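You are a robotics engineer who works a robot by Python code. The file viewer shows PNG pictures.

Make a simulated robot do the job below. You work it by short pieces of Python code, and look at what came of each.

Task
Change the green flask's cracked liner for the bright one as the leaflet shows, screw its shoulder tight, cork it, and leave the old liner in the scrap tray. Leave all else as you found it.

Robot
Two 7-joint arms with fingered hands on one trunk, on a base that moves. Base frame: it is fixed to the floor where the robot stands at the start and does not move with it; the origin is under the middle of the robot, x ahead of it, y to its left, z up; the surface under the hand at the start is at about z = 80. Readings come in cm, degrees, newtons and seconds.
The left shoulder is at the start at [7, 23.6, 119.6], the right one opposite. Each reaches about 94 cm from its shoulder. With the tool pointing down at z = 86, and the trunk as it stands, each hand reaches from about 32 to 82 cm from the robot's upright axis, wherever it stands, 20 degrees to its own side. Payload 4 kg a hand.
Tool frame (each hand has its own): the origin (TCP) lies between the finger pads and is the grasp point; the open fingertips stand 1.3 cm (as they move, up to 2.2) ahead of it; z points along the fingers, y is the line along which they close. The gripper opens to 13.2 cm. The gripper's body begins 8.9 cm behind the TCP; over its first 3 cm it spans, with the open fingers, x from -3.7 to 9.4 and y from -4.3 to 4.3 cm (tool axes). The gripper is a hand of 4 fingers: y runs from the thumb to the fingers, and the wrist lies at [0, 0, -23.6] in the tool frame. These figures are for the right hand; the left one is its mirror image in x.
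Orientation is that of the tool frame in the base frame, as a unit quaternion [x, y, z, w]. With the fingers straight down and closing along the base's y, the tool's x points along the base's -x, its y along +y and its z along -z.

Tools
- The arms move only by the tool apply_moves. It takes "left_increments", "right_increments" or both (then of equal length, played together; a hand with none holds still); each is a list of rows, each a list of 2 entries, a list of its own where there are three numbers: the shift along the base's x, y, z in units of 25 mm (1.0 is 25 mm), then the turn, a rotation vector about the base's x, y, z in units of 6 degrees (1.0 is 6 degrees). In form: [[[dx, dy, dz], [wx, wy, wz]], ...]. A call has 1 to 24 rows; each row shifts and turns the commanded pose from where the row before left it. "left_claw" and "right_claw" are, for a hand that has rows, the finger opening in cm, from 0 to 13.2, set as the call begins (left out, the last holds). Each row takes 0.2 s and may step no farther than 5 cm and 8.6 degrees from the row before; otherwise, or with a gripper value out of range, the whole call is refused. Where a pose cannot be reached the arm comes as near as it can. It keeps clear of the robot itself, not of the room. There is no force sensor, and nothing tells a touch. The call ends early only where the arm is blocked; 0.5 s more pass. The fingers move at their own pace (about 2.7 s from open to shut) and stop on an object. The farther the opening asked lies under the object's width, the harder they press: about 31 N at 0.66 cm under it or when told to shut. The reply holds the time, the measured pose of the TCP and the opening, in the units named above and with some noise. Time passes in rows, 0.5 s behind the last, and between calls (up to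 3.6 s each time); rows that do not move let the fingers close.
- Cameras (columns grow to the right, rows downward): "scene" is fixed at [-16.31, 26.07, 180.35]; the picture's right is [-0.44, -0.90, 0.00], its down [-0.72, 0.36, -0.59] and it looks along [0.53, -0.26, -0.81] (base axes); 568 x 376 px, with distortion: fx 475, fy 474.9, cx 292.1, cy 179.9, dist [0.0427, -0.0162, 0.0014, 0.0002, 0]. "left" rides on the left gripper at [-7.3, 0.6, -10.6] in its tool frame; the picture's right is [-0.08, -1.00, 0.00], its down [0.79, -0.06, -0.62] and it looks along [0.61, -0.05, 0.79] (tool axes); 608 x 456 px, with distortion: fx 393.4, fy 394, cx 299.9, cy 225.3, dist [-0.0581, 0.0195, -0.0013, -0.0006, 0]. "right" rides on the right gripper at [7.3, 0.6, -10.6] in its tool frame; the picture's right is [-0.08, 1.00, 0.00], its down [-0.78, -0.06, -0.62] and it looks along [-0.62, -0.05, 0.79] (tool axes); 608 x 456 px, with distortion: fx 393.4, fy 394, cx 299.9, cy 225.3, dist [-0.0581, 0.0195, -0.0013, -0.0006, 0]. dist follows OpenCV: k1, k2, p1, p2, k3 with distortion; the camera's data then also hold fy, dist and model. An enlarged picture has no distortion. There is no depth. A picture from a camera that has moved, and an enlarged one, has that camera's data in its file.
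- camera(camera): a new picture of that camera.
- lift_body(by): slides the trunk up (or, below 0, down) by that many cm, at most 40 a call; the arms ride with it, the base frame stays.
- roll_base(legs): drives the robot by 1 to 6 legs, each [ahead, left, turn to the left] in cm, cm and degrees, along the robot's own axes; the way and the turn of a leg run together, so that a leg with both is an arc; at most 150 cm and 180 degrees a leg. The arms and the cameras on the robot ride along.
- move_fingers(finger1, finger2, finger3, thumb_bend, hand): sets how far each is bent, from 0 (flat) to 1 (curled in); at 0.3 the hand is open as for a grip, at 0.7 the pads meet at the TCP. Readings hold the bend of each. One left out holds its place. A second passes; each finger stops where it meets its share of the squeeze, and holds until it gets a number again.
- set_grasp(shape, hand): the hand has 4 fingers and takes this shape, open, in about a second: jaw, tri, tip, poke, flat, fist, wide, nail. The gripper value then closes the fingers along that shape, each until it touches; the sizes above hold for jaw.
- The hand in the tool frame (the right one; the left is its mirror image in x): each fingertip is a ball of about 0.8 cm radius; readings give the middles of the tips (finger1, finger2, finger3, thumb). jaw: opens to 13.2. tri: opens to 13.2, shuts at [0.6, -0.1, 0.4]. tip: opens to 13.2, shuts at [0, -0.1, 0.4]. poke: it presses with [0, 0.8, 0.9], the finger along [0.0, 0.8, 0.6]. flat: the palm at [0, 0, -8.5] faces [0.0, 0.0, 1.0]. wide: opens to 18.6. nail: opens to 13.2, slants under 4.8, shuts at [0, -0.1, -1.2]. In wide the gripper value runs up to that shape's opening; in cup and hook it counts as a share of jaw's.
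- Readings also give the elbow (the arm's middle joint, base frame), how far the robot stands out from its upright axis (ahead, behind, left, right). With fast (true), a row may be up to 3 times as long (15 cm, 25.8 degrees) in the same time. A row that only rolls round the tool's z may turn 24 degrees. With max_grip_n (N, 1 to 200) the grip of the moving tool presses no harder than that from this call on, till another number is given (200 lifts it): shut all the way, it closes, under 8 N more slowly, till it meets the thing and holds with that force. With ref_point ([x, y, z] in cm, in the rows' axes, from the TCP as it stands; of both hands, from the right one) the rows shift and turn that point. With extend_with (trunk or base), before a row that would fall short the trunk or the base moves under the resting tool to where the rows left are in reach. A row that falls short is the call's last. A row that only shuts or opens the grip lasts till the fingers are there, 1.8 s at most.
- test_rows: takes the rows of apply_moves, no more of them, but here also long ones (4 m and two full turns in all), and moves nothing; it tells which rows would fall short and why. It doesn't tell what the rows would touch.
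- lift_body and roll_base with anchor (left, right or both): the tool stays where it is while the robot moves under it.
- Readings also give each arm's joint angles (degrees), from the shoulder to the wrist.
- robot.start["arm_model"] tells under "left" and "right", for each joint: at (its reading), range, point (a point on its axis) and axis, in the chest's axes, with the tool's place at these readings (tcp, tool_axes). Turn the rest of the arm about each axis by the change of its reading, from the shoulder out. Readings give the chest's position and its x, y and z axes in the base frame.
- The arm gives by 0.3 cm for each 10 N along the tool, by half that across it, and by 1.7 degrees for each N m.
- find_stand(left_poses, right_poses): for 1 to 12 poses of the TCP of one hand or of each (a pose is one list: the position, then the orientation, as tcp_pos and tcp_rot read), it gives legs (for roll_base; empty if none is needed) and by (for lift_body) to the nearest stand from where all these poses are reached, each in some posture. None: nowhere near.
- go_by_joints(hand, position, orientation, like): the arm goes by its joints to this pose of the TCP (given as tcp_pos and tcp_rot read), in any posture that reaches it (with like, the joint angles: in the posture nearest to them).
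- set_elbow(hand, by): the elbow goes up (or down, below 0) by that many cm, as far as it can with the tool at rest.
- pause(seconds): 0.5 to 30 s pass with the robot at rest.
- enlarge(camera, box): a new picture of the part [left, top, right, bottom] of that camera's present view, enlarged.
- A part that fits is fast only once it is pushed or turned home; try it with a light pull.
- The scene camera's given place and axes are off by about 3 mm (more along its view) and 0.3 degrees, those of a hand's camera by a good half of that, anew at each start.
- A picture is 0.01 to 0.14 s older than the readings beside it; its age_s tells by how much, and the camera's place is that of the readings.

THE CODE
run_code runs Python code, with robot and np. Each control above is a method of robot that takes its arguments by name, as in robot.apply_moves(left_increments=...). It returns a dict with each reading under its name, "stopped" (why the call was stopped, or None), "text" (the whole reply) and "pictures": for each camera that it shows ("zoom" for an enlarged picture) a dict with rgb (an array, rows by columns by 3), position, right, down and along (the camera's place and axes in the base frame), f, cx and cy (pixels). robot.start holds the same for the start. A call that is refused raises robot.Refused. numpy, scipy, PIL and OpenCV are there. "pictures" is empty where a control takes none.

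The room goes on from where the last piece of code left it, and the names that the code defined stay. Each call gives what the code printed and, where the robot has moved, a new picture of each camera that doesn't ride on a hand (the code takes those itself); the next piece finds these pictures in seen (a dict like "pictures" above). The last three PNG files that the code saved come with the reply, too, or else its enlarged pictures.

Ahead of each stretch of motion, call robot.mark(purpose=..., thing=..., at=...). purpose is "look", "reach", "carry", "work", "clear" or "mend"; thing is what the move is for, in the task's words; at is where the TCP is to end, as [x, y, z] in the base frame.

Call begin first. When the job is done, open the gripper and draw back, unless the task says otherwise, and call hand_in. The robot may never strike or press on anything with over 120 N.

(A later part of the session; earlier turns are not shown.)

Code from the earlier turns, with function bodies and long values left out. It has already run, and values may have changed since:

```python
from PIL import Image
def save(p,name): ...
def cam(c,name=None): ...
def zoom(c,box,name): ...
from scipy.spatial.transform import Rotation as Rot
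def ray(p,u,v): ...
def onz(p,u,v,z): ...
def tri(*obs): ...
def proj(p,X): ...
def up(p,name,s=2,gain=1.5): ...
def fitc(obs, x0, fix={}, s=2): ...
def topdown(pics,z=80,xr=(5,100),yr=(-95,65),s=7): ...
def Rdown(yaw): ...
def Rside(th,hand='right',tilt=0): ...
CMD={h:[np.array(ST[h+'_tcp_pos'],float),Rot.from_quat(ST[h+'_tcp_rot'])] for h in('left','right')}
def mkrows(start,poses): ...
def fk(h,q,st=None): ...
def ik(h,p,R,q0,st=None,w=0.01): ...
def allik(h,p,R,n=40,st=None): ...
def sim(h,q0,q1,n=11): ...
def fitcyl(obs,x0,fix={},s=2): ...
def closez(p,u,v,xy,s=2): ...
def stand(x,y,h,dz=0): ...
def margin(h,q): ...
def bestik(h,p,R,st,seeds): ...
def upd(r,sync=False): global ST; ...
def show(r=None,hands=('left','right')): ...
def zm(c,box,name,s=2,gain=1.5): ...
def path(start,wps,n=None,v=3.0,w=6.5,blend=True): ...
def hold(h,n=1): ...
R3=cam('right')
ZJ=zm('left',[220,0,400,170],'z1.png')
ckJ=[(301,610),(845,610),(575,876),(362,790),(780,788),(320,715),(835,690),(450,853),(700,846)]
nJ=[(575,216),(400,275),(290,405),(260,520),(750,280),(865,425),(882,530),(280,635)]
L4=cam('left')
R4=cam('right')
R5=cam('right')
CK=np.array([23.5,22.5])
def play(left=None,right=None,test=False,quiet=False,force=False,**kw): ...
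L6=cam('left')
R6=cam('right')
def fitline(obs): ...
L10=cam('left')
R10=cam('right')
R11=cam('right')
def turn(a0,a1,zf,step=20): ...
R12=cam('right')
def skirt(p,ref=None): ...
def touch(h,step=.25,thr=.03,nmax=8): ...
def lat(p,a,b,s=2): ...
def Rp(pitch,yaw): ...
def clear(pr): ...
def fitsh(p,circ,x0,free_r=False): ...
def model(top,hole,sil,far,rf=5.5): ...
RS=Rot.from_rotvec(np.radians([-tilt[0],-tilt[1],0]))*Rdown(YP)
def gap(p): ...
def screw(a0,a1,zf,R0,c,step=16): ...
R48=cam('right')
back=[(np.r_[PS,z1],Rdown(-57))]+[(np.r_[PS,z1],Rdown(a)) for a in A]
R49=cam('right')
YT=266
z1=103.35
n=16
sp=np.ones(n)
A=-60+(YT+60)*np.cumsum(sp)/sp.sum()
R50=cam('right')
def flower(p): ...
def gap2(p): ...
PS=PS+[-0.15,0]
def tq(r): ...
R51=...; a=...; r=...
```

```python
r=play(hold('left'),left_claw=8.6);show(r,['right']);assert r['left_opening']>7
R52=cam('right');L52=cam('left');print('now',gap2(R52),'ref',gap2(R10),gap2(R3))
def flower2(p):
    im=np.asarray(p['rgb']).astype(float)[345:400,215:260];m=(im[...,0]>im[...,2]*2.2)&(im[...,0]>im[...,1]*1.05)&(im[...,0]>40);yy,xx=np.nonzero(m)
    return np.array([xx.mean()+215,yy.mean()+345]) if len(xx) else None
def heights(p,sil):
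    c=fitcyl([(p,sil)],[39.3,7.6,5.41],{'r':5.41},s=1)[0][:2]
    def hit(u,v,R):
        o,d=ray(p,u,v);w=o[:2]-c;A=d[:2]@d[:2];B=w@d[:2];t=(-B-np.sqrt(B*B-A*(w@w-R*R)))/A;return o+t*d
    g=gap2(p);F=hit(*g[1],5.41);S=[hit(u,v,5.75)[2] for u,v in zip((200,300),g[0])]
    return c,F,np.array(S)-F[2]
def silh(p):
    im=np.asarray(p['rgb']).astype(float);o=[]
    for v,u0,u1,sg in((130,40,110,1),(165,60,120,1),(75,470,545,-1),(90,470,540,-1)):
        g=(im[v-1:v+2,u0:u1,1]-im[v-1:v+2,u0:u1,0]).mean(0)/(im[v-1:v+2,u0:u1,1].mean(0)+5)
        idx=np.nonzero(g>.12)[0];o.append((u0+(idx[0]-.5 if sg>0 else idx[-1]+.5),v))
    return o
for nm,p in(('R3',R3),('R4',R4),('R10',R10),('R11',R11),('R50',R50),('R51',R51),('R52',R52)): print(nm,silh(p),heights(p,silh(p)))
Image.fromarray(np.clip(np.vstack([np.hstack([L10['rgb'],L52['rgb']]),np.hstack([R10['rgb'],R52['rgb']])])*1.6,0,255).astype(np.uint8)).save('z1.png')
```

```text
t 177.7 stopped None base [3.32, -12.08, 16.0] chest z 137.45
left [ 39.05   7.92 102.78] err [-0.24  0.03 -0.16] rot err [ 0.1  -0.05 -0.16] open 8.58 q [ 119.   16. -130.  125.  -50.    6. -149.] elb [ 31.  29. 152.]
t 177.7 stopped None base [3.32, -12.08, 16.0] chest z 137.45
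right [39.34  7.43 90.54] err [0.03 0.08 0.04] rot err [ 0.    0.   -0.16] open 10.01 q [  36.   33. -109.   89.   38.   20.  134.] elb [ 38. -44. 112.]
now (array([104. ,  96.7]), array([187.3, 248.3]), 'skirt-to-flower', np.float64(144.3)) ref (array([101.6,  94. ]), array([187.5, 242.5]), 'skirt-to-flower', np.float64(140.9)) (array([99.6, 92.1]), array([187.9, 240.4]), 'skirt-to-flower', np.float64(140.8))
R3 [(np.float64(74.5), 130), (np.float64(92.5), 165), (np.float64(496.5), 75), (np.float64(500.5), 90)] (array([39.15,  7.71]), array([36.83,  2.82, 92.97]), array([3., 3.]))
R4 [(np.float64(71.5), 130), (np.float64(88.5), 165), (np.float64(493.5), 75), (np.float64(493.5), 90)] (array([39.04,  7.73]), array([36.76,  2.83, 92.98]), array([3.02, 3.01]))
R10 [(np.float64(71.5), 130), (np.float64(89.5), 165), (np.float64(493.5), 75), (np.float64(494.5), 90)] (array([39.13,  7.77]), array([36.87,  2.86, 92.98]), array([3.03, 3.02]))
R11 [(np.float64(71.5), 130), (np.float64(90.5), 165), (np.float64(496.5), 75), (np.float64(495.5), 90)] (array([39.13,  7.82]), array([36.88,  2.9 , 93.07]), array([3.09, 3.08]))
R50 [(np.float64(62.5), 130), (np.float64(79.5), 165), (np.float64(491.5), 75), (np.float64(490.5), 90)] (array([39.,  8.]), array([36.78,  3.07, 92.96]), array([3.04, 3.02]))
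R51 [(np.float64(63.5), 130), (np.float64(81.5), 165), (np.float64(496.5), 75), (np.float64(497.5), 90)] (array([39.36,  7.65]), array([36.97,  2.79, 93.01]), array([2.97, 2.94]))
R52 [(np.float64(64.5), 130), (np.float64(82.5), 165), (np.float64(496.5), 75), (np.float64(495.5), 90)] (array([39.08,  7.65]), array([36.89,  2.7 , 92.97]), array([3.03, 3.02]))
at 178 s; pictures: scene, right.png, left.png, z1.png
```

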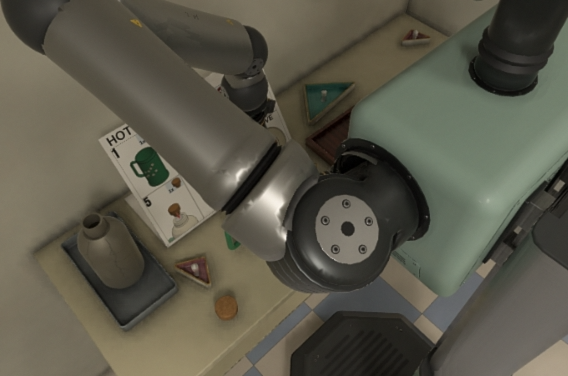

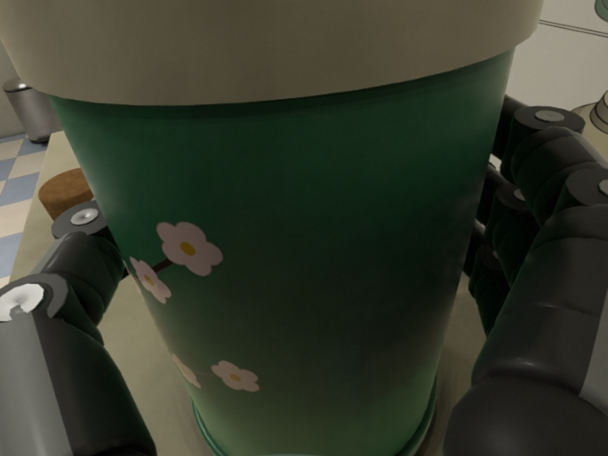

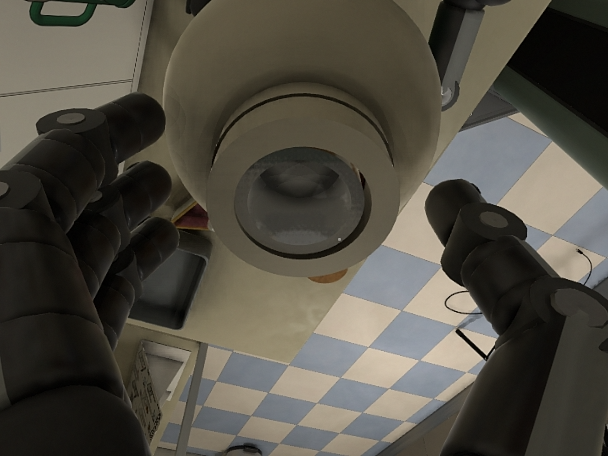

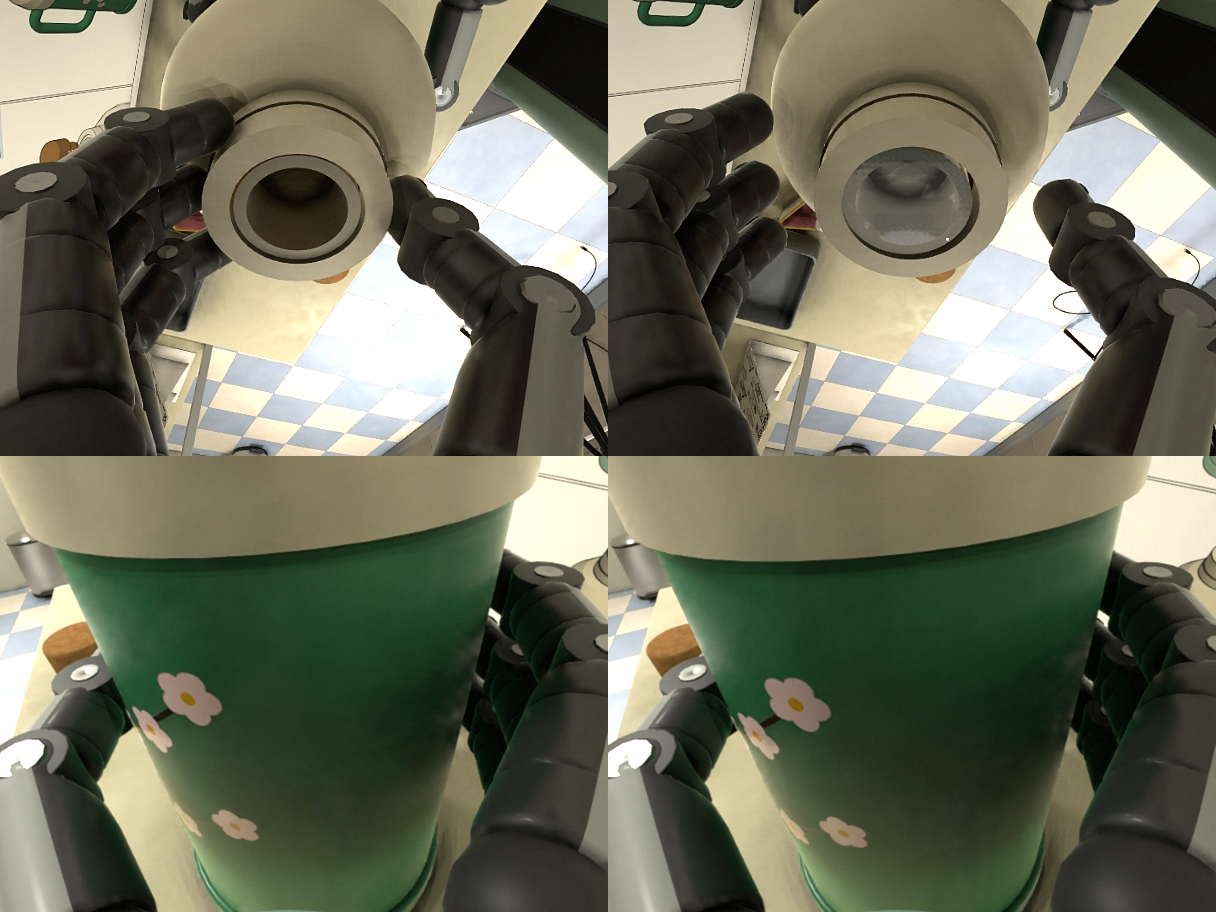

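```python
def cen(p,box):
    x0,y0,x1,y1=box;im=np.asarray(p['rgb']).astype(float)[y0:y1,x0:x1]
    s=(im[...,0]-im[...,2])/(im[...,0]+im[...,2]+10);s=s*(im[...,0]>im[...,1]*1.0)
    w=np.clip(s-0.6*s.max(),0,None);yy,xx=np.mgrid[y0:y1,x0:x1];return np.array([(w*xx).sum(),(w*yy).sum()])/w.sum()
def sil2(p):
    im=np.asarray(p['rgb']).astype(float);o=[]
    for v,u0,u1,sg in[(v,35,110,1) for v in(112,118,124,150,156,162)]+[(v,470,545,-1) for v in (66,72,78)]:
        c=im[v,u0:u1,0][::sg];g=(im[v,u0:u1,1]-im[v,u0:u1,0])[::sg]
        i=np.nonzero(g>8)[0][0];lo=g[max(i-5,0):i-2].mean();hi=g[i+2:i+5].mean();th=(lo+hi)/2
        j=i-3+np.argmax(g[i-3:]>th);t=j-1+(th-g[j-1])/(g[j]-g[j-1]);o.append((u0+t if sg>0 else u1-1-t,v))
    return o
def h2(p):
    c,f=fitcyl([(p,sil2(p))],[39.3,7.6,5.41],{'r':5.41},s=1);c=c[:2]
    def hit(u,v,R):
        o,d=ray(p,u,v);w=o[:2]-c;A=d[:2]@d[:2];B=w@d[:2];t=(-B-np.sqrt(B*B-A*(w@w-R*R)))/A;return o+t*d
    g=gap2(p);f1=cen(p,(170,228,205,265));f2=cen(p,(220,355,250,388));F=hit(*f1,5.41);F2=hit(*f2,5.41)
    S=np.mean([hit(u,v,5.75)[2] for u,v in zip((200,300),g[0])])
    return round(S-F[2],3),round(F[2]-F2[2],3),round((S-F[2])/(F[2]-F2[2]),4),round(np.abs(f).max(),2)
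for nm,p in(('R3',R3),('R4',R4),('R5',R5),('R6',R6),('R10',R10),('R11 (60)',R11),('R12 (190)',R12),('R50',R50),('R52',R52),('now',cam('right')),('now',cam('right'))):
    try: print(nm,h2(p))
    except Exception as e: print(nm,e)
```

```text
R3 (np.float64(2.952), np.float64(4.47), np.float64(0.6605), np.float64(0.03))
R4 (np.float64(2.959), np.float64(4.486), np.float64(0.6595), np.float64(0.05))
R5 (np.float64(2.962), np.float64(4.489), np.float64(0.6597), np.float64(0.01))
R6 (np.float64(2.943), np.float64(4.458), np.float64(0.6602), np.float64(0.02))
R10 (np.float64(2.979), np.float64(4.522), np.float64(0.6588), np.float64(0.06))
R11 (60) (np.float64(3.03), np.float64(4.502), np.float64(0.6729), np.float64(0.03))
R12 (190) (np.float64(3.194), np.float64(4.507), np.float64(0.7086), np.float64(0.05))
R50 (np.float64(2.995), np.float64(4.569), np.float64(0.6555), np.float64(0.05))
R52 (np.float64(2.977), np.float64(4.513), np.float64(0.6596), np.float64(0.05))
now (np.float64(2.969), np.float64(4.499), np.float64(0.6598), np.float64(0.02))
now (np.float64(2.963), np.float64(4.481), np.float64(0.6612), np.float64(0.08))
at 178 s; pictures: right.png
```

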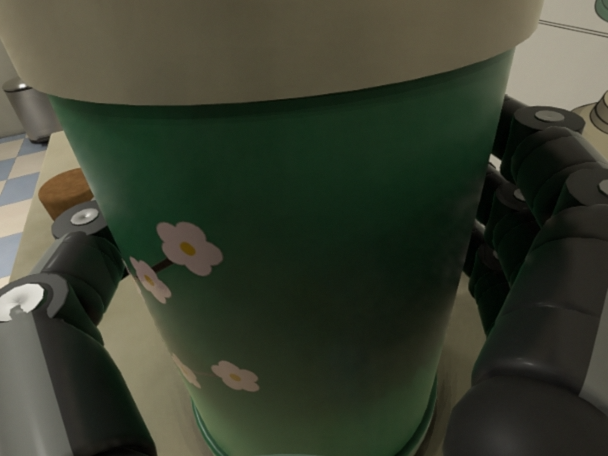

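```python
ZA3=zm('left',[190,100,420,290],'z1.png',2,2.0)
YC=10
pl=path(CMD['left'],[([*PS,107],Rdown(-54)),([35,16,107],Rdown(-35)),([30,22,101],Rdown(-10)),([25.5,23.3,93],Rdown(5)),([*CK,87.5],Rdown(YC))],v=3.5,w=7)
robot.mark(purpose='reach',thing='cork',at=[*CK,83.2])
r=play(pl,left_claw=7.4)
L53=cam('left');up(L53,'left.png')
```

```text
t 181.7 stopped None base [3.31, -12.07, 16.0] chest z 137.69
left [23.32 22.33 87.16] err [-0.18 -0.17 -0.34] rot err [ 0.32  0.26 -0.13] open 7.28 q [  79.   60. -124.  130.  -58.  -31. -123.] elb [ 14.  46. 132.]
at 182 s; pictures: scene, z1.png, left.png
```

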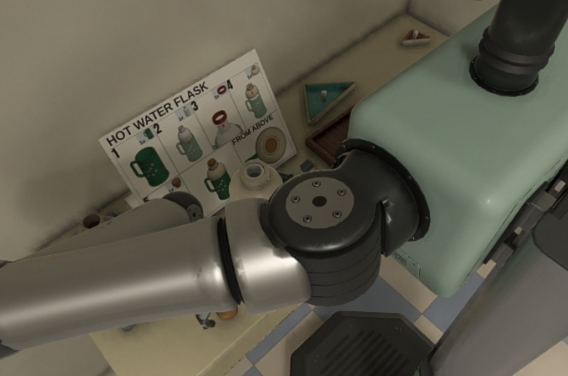

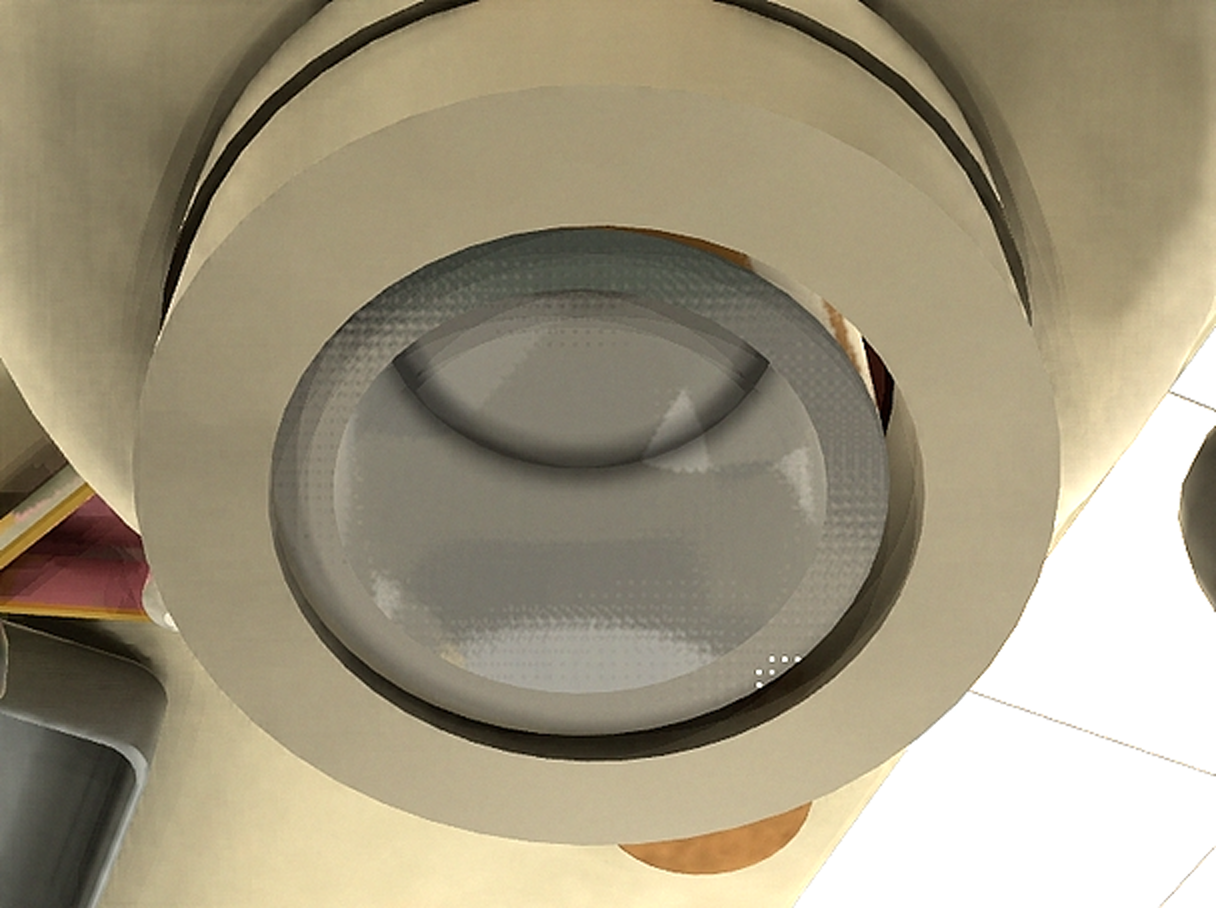

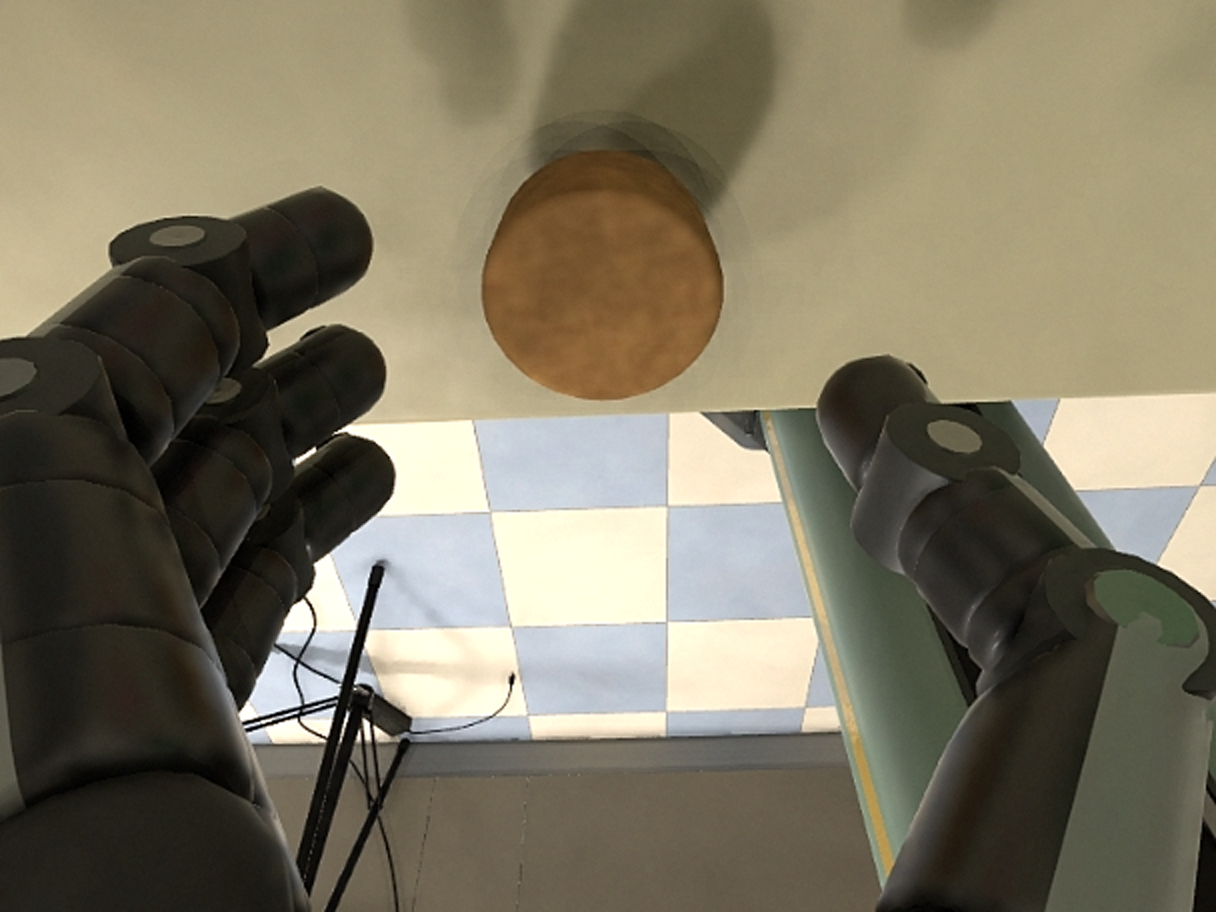

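```python
CMD['left'][0]+=[-0.2,-0.08,-0.2]
ck=fitc([(L53,[(482,287),(723,285),(603,399),(520,368),(688,368)])],[23.5,22.4,84,2.35],{'z':84.05});print(ck)
mo=fitc([(ZA3,[(334,490),(580,290),(826,490),(580,694)])],[39.3,7.8,103.4,1.6],{'r':1.6});print('mouth',mo)
print('sh top',fitc([(ZA3,[(133,470),(597,85),(1060,470),(597,845)])],[39.3,7.8,103.6,2.96],{'r':2.96}))
CG=ck[0][:2]
r=play(path(CMD['left'],[([*CG,83.45],Rdown(YC))],n=4),left_claw=6.6,quiet=True)
r=play(hold('left'),left_claw=1.5);print(r['left_fingertips']);CK2=np.array(r['left_tcp_pos'])
L54=cam('left')
MX=np.array([39.3,7.8])
pl=path(CMD['left'],[([*CG,87.5],Rdown(YC)),([25.5,23.3,93],Rdown(YC)),([30,22,101],Rdown(YC)),([34.5,16.5,109],Rdown(YC)),([*MX,109],Rdown(YC))],v=3.4)
robot.mark(purpose='carry',thing='cork',at=[*MX,105.2])
r=play(pl);print(r['left_fingertips'])
ZA4=zm('left',[190,40,420,290],'z1.png',2,1.8)
```

```text
(array([23.55, 22.49, 84.05,  2.34]), np.float64(0.01))
mouth (array([ 39.44,   7.7 , 103.46,   1.6 ]), np.float64(0.001))
sh top (array([ 39.35,   7.64, 103.59,   2.96]), np.float64(0.003))
t 184.5 stopped None base [3.31, -12.07, 16.0] chest z 137.69
left [23.45 22.51 83.37] err [-0.1   0.02 -0.08] rot err [ 0.32  0.26 -0.13] open 3.59 q [  74.   57. -124.  124.  -52.  -33. -128.] elb [ 14.  45. 130.]
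[[-2.28, 1.87, 0.37], [-0.02, 3.15, 0.6], [2.32, 1.84, 0.31], [-0.03, -2.68, 0.21]]
t 188.4 stopped None base [3.31, -12.07, 16.0] chest z 137.62
left [ 39.47   7.91 108.96] err [ 0.17  0.11 -0.04] rot err [ 0.22  0.13 -0.13] open 3.53 q [ 113.   25. -110.  126.  -70.   11.  -88.] elb [ 29.  33. 149.]
[[-2.28, 1.83, 0.48], [-0.02, 3.15, 0.6], [2.32, 1.84, 0.31], [-0.03, -2.68, 0.21]]
at 188 s; pictures: scene, left.png, z1.png
```

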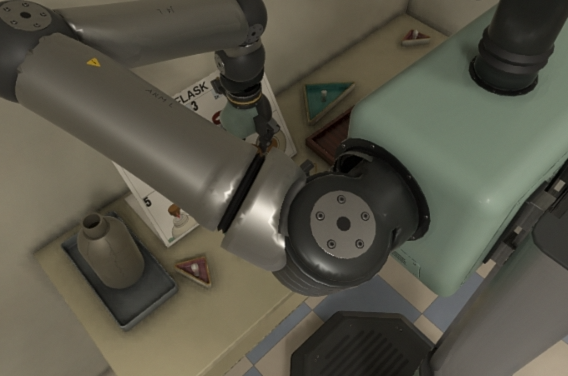

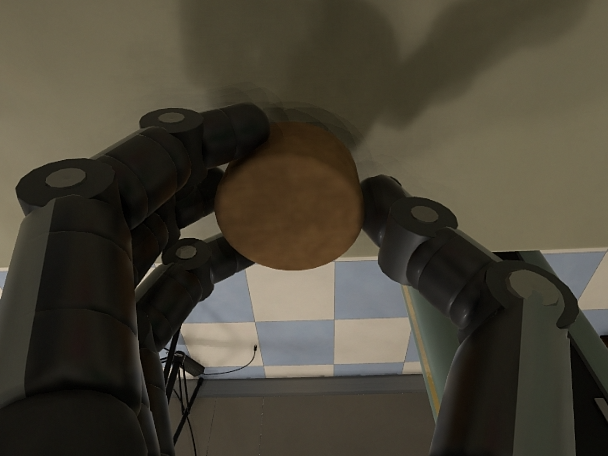

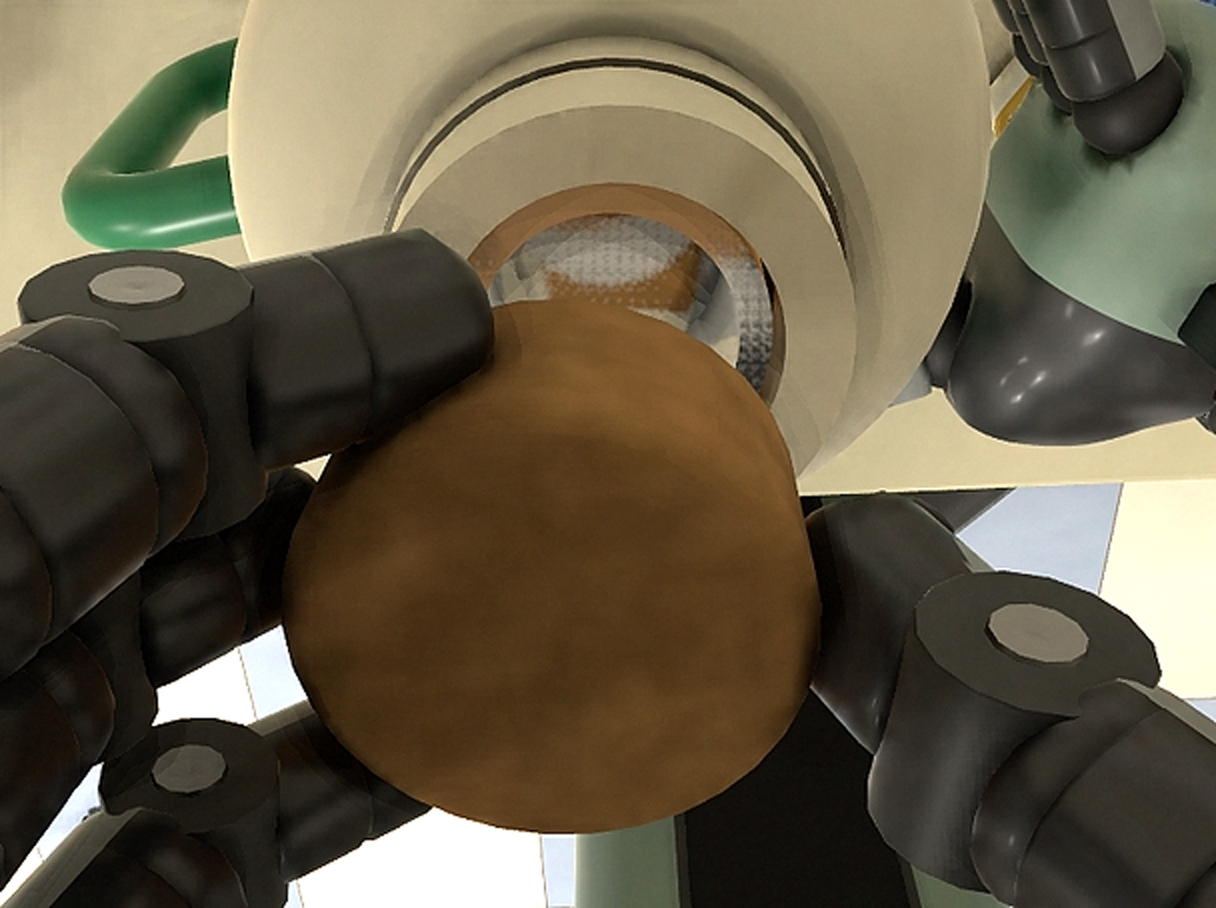

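```python
t53=[(482,287),(723,285),(603,399),(520,368),(688,368)];b53=[(603,150),(560,157),(530,176),(650,160),(680,180)]
print('head bottom',fitc([(L53,b53)],[23.5,22.4,82,2.1],{'x':ck[0][0],'y':ck[0][1]}),fitc([(L53,b53)],[23.5,22.4,82,2.1],{'z':81.95}))
x,f=fitsh(L53,[(2.34,0,t53),(2.12,-2.1,b53)],[23.5,22.5,84]);print('ref',x[:3],np.degrees(x[3:]),f)
tA=[(284,600),(325,728),(435,807),(560,833),(700,800),(790,728),(821,625),(300,520)];bA=[(500,306),(570,299),(650,315),(730,365),(768,408)]
xc,f=fitsh(ZA4,[(2.34,0,tA),(2.12,-2.1,bA)],[39.4,8.2,109.6]);print('now',xc[:3],np.degrees(xc[3:]),f)
n=Rot.from_rotvec([xc[3],xc[4],0]).apply([0,0,1]);print('plug end',xc[:3]-4.1*n)
mo=fitc([(ZA4,[(497,280),(540,232),(615,213),(690,238),(735,300),(738,350)])],[39.3,7.8,103.4,1.6],{'z':103.45});print('mouth',mo)
print('top',fitc([(ZA4,[(400,230),(470,152),(615,105),(760,150),(840,245),(857,320),(820,450)])],[39.3,7.8,103.6,2.96],{'z':103.6}))
```

```text
head bottom (array([23.55, 22.49, 82.2 ,  2.3 ]), np.float64(0.01)) (array([23.43, 22.48, 81.95,  2.34]), np.float64(0.007))
ref [23.62 22.52 84.29] [ 0.52 -4.57] [-0.04 -0.04  0.04 -0.02 -0.   -0.01  0.02  0.03 -0.    0.02]
now [ 39.42   8.23 109.81] [-1.89 -0.74] [-0.05  0.03  0.02  0.02 -0.02 -0.02 -0.06 -0.02  0.    0.    0.01  0.02
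  0.05]
plug end [ 39.47   8.09 105.71]
mouth (array([ 39.34,   7.64, 103.45,   1.56]), np.float64(0.007))
top (array([ 39.22,   7.56, 103.6 ,   2.93]), np.float64(0.004))
at 188 s; pictures: none, as the robot has not moved
```

```python
x,f=fitsh(L53,[(2.34,0,t53),(2.33,-2.05,b53)],[23.5,22.5,84]);print('ref',x[:3],np.degrees(x[3:]))
xc,f=fitsh(ZA4,[(2.34,0,tA),(2.33,-2.05,bA)],[39.4,8.2,109.6]);print('now',xc[:3],np.degrees(xc[3:]),f)
tl=np.clip(np.degrees(xc[3:]-x[3:]),-3.5,3.5);print('tilt',tl)
```

```text
ref [23.6  22.51 83.92] [-1.6   6.27]
now [ 39.14   8.2  109.56] [-2.16 -0.6 ] [-0.01  0.02 -0.01 -0.01 -0.03  0.03  0.04  0.05 -0.03 -0.01 -0.   -0.02
 -0.  ]
tilt [-0.55 -3.5 ]
at 188 s; pictures: none, as the robot has not moved
```

```python
t6=[(446,410),(747,412),(605,535),(490,495),(715,490)];b6=[(550,241),(598,234),(650,243),(695,270),(720,305)]
for nm,p,t,b,zt in(('L6',L6,t6,b6,87.04+.8),('now',ZA4,tA,bA,109.64)):
    T=fitc([(p,t)],[*p['position'][:2]-[7,1.5],zt,2.3],{'z':zt})[0]
    for rb in (2.2,2.3):
        B=fitc([(p,b)],[*T[:2],zt-2.1,rb],{'z':zt-2.1,'r':rb});print(nm,T,B,B[0][:2]-T[:2])
```

```text
L6 [23.7  22.56 87.84  2.32] (array([23.77, 22.53, 85.74,  2.2 ]), np.float64(0.016)) [ 0.07 -0.02]
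L6 [23.7  22.56 87.84  2.32] (array([23.66, 22.53, 85.74,  2.3 ]), np.float64(0.006)) [-0.04 -0.02]
now [ 39.26   8.19 109.64   2.35] (array([ 39.29,   8.12, 107.54,   2.2 ]), np.float64(0.011)) [ 0.03 -0.07]
now [ 39.26   8.19 109.64   2.35] (array([ 39.18,   8.14, 107.54,   2.3 ]), np.float64(0.007)) [-0.08 -0.05]
at 188 s; pictures: none, as the robot has not moved
```

```python
PC=CMD['left'][0][:2]+[0.14,-0.47];RC=Rot.from_euler('x',0.7,degrees=True)*Rdown(YC)
r=play([(np.r_[PC,z],RC) for z in (108.4,107.7,107.1,106.6,106.1)]);print(r['left_fingertips'])
L55=cam('left')
assert r['left_tcp_pos'][2]-106.1<0.25
robot.mark(purpose='work',thing='cork',at=[*PC,105.1])
r=play([(np.r_[PC,z],RC) for z in (105.7,105.3,105.0,104.7,104.5)]);show(r,['right']);print(r['left_fingertips'])
L56=cam('left')
Image.fromarray(np.clip(np.vstack([np.hstack([L55['rgb'],L56['rgb']]),np.hstack([L4['rgb'],L4['rgb']*0])])*1.8,0,255).astype(np.uint8)).save('z1.png')
```

```text
t 189.8 stopped None base [3.31, -12.07, 16.0] chest z 137.62
left [ 39.46   7.47 106.15] err [0.02 0.14 0.05] rot err [-0.12 -0.06 -0.13] open 3.53 q [ 109.   23. -112.  124.  -69.    7.  -87.] elb [ 30.  32. 147.]
[[-2.28, 1.83, 0.48], [-0.02, 3.15, 0.6], [2.32, 1.84, 0.31], [-0.03, -2.68, 0.21]]
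t 191.1 stopped None base [3.31, -12.07, 16.0] chest z 137.59
left [ 39.43   7.47 105.02] err [-0.01  0.14  0.52] rot err [ 0.44  0.1  -0.13] open 3.55 q [ 108.   23. -113.  124.  -69.    5.  -88.] elb [ 31.  32. 147.]
t 191.1 stopped None base [3.31, -12.07, 16.0] chest z 137.59
right [39.3   7.51 90.51] err [-0.01  0.16  0.01] rot err [ 0.    0.   -0.16] open 10.01 q [  36.   33. -109.   89.   38.   20.  134.] elb [ 37. -43. 112.]
[[-2.3, 1.75, 0.31], [-0.05, 3.12, 0.5], [2.32, 1.84, 0.31], [-0.03, -2.68, 0.21]]
at 191 s; pictures: scene, left.png, z1.png
```

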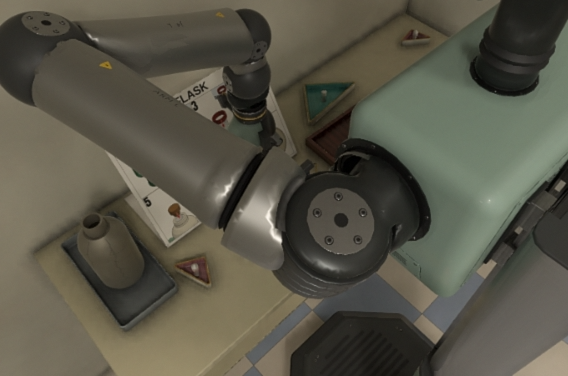

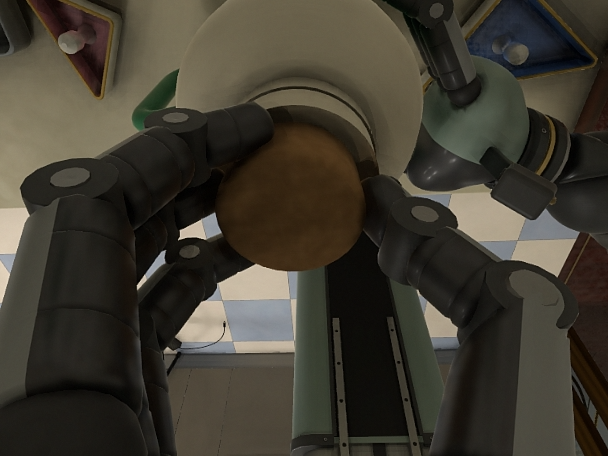

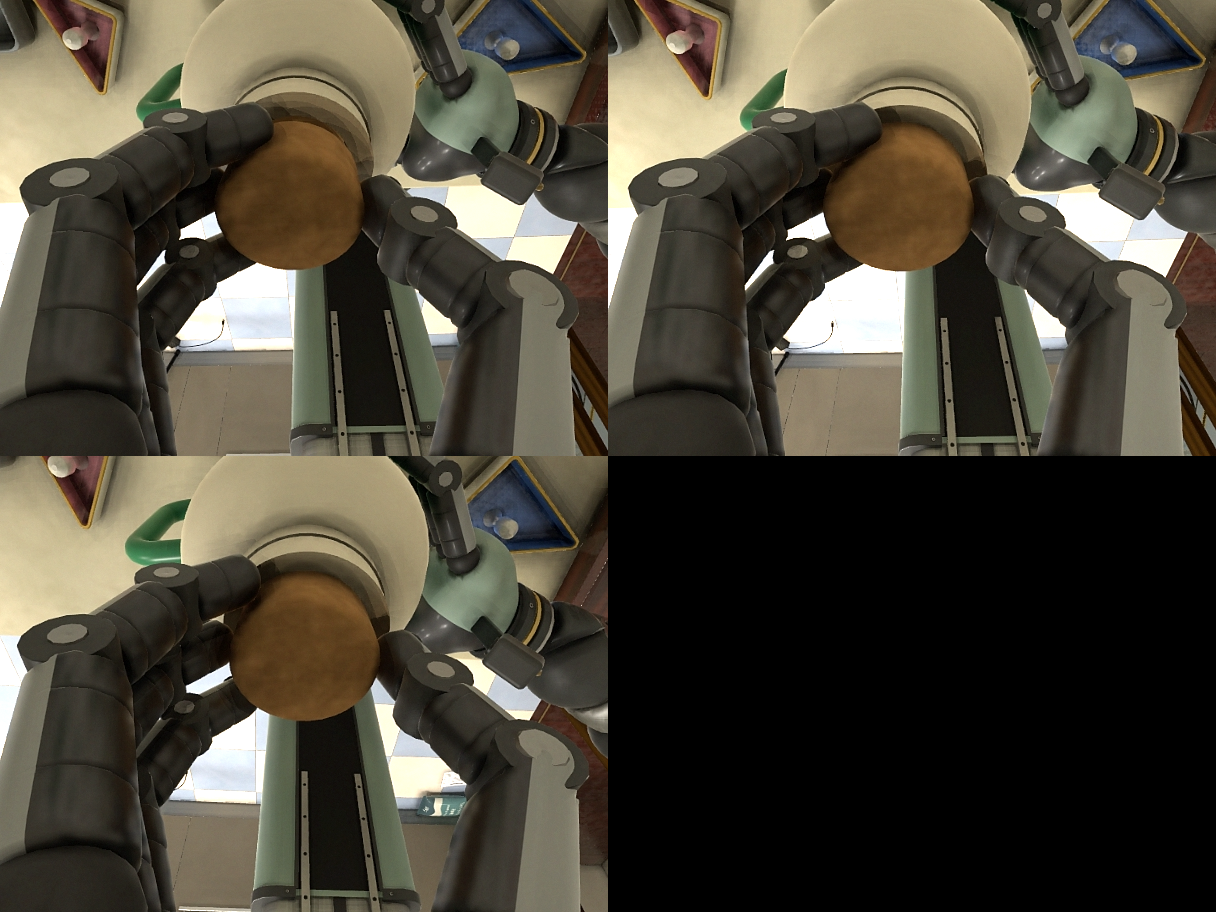

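```python
def groove(p):
    im=np.asarray(p['rgb']).astype(float).sum(2);col=im[60:112,288:300].mean(1);i=np.argmin(col[:42]);w=np.clip(col[i-4:i+5].max()-col[i-4:i+5],0,None)**2
    return round(60+(w*np.arange(i-4,i+5)).sum()/w.sum(),1)
def corkv(p):
    im=np.asarray(p['rgb']).astype(float);col=(im[250:290,280:292,0]-im[250:290,280:292,2]).mean(1)/(im[250:290,280:292].sum(2).mean(1)+5);th=(col[:5].mean()+col[-5:].mean())/2;i=np.argmax(col<th)
    return round(250+i-1+(th-col[i-1])/(col[i]-col[i-1]),1)
print('106.1',groove(L55),corkv(L55),'pressed',groove(L56),corkv(L56))
r=play([(np.r_[PC,z],RC) for z in (104.3,104.15)]);L57=cam('left');print('firm',groove(L57),corkv(L57))
r=play([(np.r_[PC,z],RC) for z in (104.6,105.0,105.25)]);show(r,['right']);L58=cam('left');print('pull',groove(L58),corkv(L58))
```

```text
106.1 76.2 268.7 pressed 87.2 270.2
t 191.8 stopped None base [3.31, -12.07, 16.0] chest z 137.7
left [ 39.43   7.45 104.97] err [-0.01  0.12  0.82] rot err [ 0.45 -0.01 -0.13] open 3.61 q [ 108.   22. -113.  123.  -69.    5.  -88.] elb [ 31.  32. 147.]
firm 87.9 271.2
t 192.9 stopped None base [3.31, -12.08, 16.0] chest z 137.59
left [ 39.44   7.28 105.27] err [-0.   -0.05  0.02] rot err [-0.12 -0.06 -0.13] open 3.54 q [ 108.   23. -112.  124.  -69.    5.  -88.] elb [ 31.  32. 147.]
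t 192.9 stopped None base [3.31, -12.08, 16.0] chest z 137.59
right [39.3   7.51 90.51] err [-0.01  0.16  0.01] rot err [ 0.    0.   -0.16] open 10.01 q [  36.   33. -109.   89.   38.   20.  134.] elb [ 38. -43. 112.]
pull 82.8 270.1
at 193 s; pictures: scene, left.png
```

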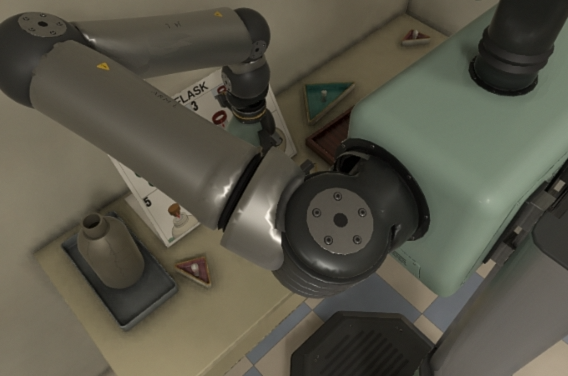

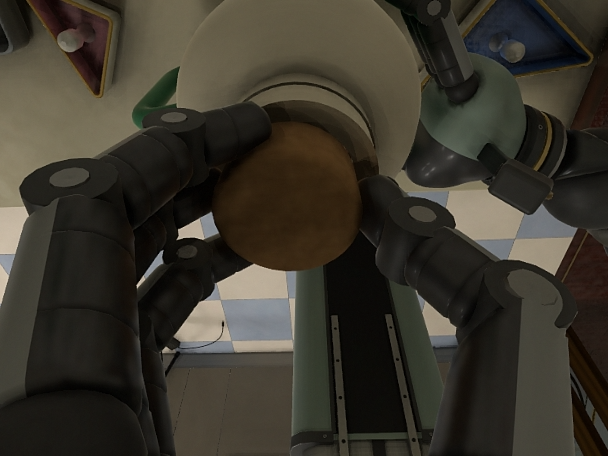

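```python
ZB0=zm('left',[200,60,400,290],'z1.png',2,1.8)
robot.mark(purpose='mend',thing='cork',at=[*PC,107.8])
r=play([(np.r_[PC,z],RC) for z in (105.45,105.6)]);p=cam('left');print(groove(p),corkv(p))
r=play([(np.r_[PC,z],RC) for z in (106.2,107.1,107.8)]);print(r['left_fingertips'])
ZB1=zm('left',[190,40,420,290],'z2.png',2,1.8)
```

```text
t 193.4 stopped None base [3.31, -12.07, 16.0] chest z 137.6
left [ 39.36   7.29 105.52] err [-0.08 -0.04 -0.08] rot err [-0.12 -0.06 -0.13] open 3.54 q [ 109.   23. -113.  124.  -68.    6.  -87.] elb [ 31.  32. 147.]
78.8 270.1
t 194.4 stopped None base [3.31, -12.07, 16.0] chest z 137.6
left [ 39.58   7.36 107.77] err [ 0.14  0.03 -0.03] rot err [-0.11 -0.18 -0.13] open 3.54 q [ 112.   24. -111.  125.  -70.    9.  -87.] elb [ 30.  32. 148.]
[[-2.19, 1.84, 0.35], [-0.03, 3.18, 0.55], [2.37, 1.87, 0.35], [0.06, -2.48, 0.16]]
at 194 s; pictures: scene, z1.png, left.png, z2.png
```

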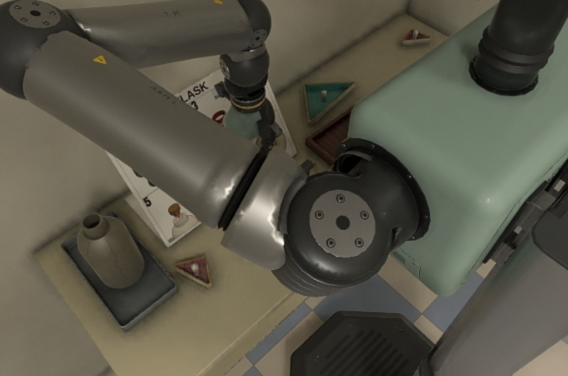

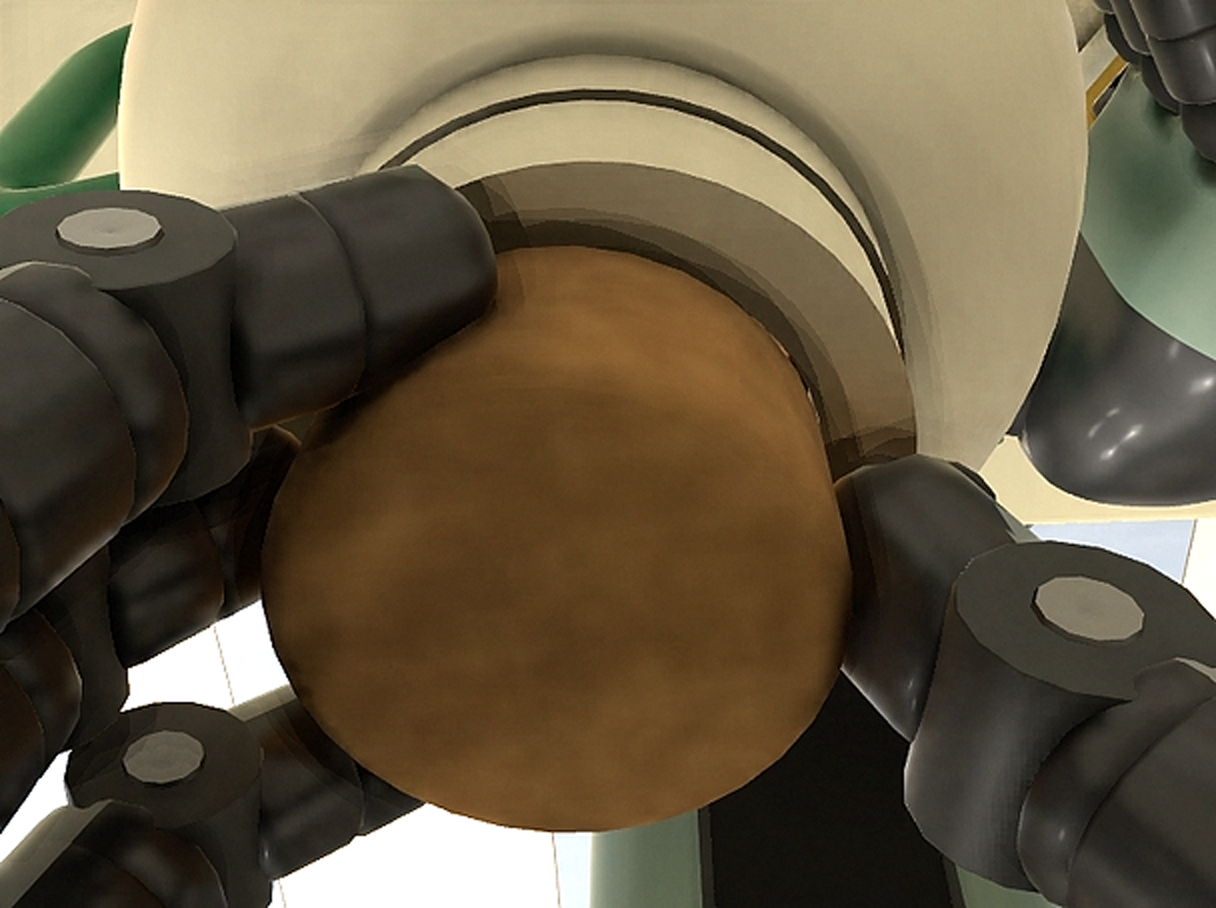

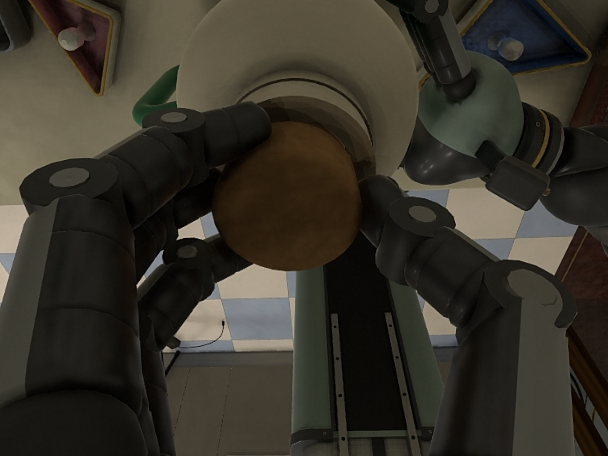

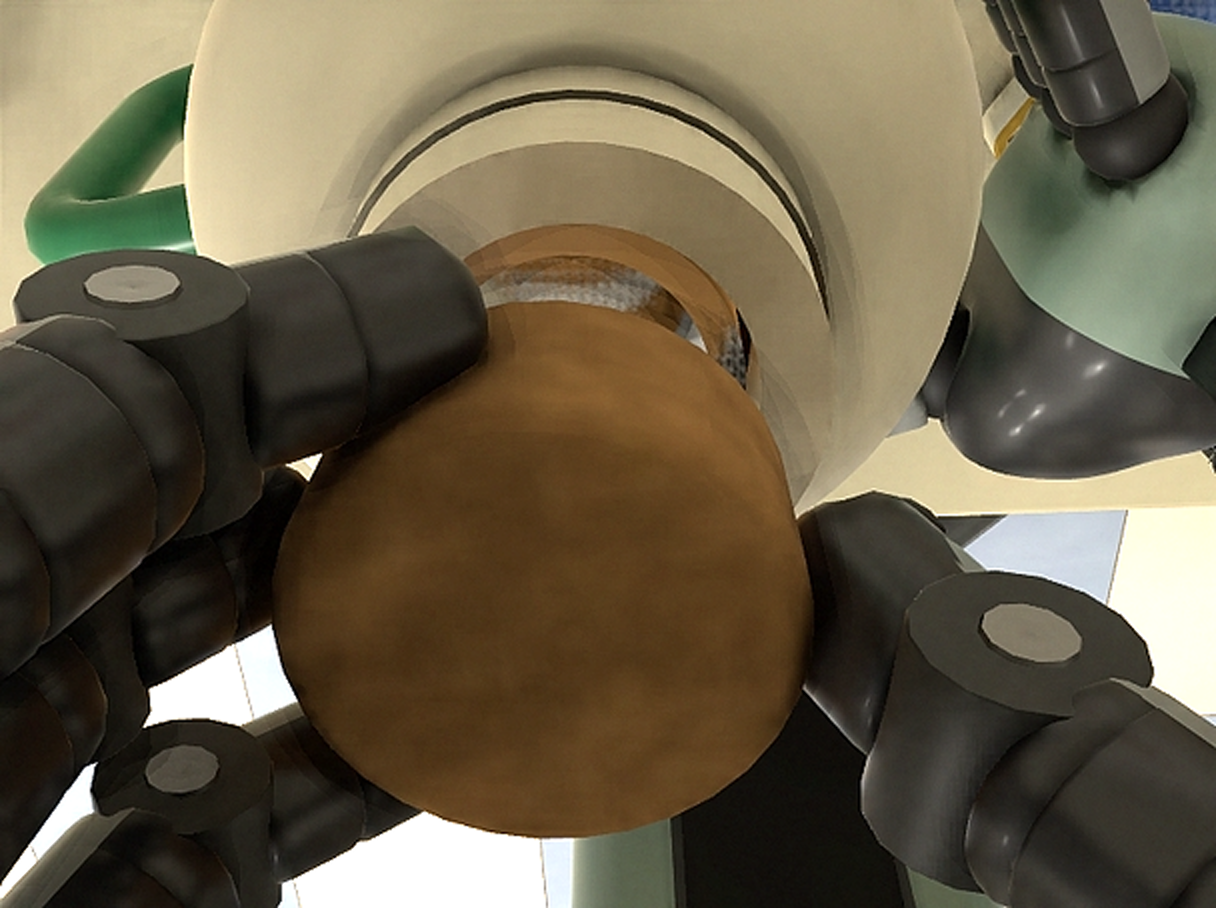

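```python
tB=[(273,600),(318,730),(420,809),(550,838),(690,803),(780,730),(812,625),(288,522)];bB=[(492,307),(555,301),(640,317),(720,368),(760,412)]
zt=107.77+.72
T=fitc([(ZB1,tB)],[39.4,7.7,zt,2.3],{'z':zt});print('top',T)
for rb in(2.2,2.3): print('head bottom',fitc([(ZB1,bB)],[39.4,7.7,zt-2.1,rb],{'z':zt-2.1,'r':rb}))
print('mouth',fitc([(ZB1,[(482,287),(520,264),(575,255),(640,272),(690,315),(706,350)])],[39.3,7.8,103.4,1.6],{'z':103.45,'r':1.57}))
print('sh top',fitc([(ZB1,[(362,232),(450,170),(580,141),(720,182),(805,270),(832,370),(815,480)])],[39.3,7.8,103.6,2.96],{'z':103.6}))
print('at pull: top',fitc([(ZB0,[(262,560),(310,715),(428,803),(570,832),(710,800),(810,720),(851,590),(280,480)])],[39.4,7.7,106,2.3],{'z':105.99}),'sh',fitc([(ZB0,[(460,187),(600,161),(760,208),(870,310),(915,430)])],[39.3,7.8,103.6,2.96],{'z':103.6}))
print('first: top',fitc([(ZJ,ckJ)],[39,7,105.8,2.4],{'r':2.34}),'sh',fitc([(ZJ,nJ)],[39,7,103.6,2.96],{'r':2.96}))
```

```text
top (array([ 39.42,   7.9 , 108.49,   2.36]), np.float64(0.024))
head bottom (array([ 39.47,   7.85, 106.39,   2.2 ]), np.float64(0.015))
head bottom (array([ 39.36,   7.86, 106.39,   2.3 ]), np.float64(0.01))
mouth (array([ 39.4 ,   7.71, 103.45,   1.57]), np.float64(0.005))
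sh top (array([ 39.2 ,   7.68, 103.6 ,   3.03]), np.float64(0.02))
at pull: top (array([ 39.36,   7.95, 105.99,   2.37]), np.float64(0.023)) sh (array([ 39.22,   7.69, 103.6 ,   3.01]), np.float64(0.015))
first: top (array([ 39.48,   7.68, 105.9 ,   2.34]), np.float64(0.017)) sh (array([ 39.31,   7.61, 103.49,   2.96]), np.float64(0.021))
at 194 s; pictures: none, as the robot has not moved
```

```python
PC=PC+[0.0,-0.18];RC0=Rot.from_euler('x',2.0,degrees=True)*Rdown(YC)
def Rc(a): return Rot.from_euler('z',a,degrees=True)*RC0
robot.mark(purpose='work',thing='cork',at=[*PC,105.0])
r=play([(np.r_[PC,z],Rc(a)) for z,a in ((107.2,0),(106.4,0),(105.7,0),(105.2,-2),(104.8,-5),(104.4,-8),(104.1,-10),(103.9,-10))]);print(r['left_fingertips']);RC=Rc(-10)
ZB2=zm('left',[200,60,400,290],'z1.png',2,1.8)
def rel():
    p=robot.enlarge(camera='left',box=[240,60,360,290])['pictures']['zoom'];im=np.asarray(p['rgb']).astype(float)
    H,W=im.shape[:2];k=p['f']/393.4;u=int(p['cx']-4*k)
    g=im[:int(H*.2),u-8:u+8].sum(2).mean(1);i=np.argmin(g[4:-4])+4;w=np.clip(g[i-4:i+5].max()-g[i-4:i+5],0,None)**2;gv=(w*np.arange(i-4,i+5)).sum()/w.sum()
    s=im[:,u-25:u-5];c=(s[...,0]-s[...,2]).mean(1)/(s.sum(2).mean(1)+5);j0=int(H*.8);c=c[j0:];th=(c[:8].mean()+c[-8:].mean())/2;j=np.argmax(c<th);cv=j0+j-1+(th-c[j-1])/(c[j]-c[j-1])
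    return round(gv/k,2),round(cv/k,2),round((cv-gv)/k,2)
print('pressed',rel())
for zs in ((104.4,104.85),):
    r=play([(np.r_[PC,z],RC) for z in zs]);print(zs,rel())
```

```text
t 196.1 stopped None base [3.31, -12.07, 16.0] chest z 137.48
left [ 39.22   7.15 104.8 ] err [-0.22  0.    0.9 ] rot err [0.55 0.11 0.23] open 3.55 q [ 109.   20. -114.  124.  -69.    5.  -96.] elb [ 32.  31. 147.]
[[-2.19, 1.84, 0.35], [0.04, 3.16, 0.41], [2.37, 1.87, 0.35], [0.06, -2.48, 0.16]]
pressed (np.float64(23.15), np.float64(212.79), np.float64(189.65))
t 196.9 stopped None base [3.32, -12.08, 16.0] chest z 137.59
left [ 39.46   7.07 104.84] err [ 0.02 -0.08 -0.01] rot err [ 0.21  0.01 -0.23] open 3.54 q [ 109.   21. -113.  124.  -69.    5.  -96.] elb [ 31.  31. 147.]
(104.4, 104.85) (np.float64(31.21), np.float64(212.74), np.float64(181.53))
at 197 s; pictures: scene, z1.png
```

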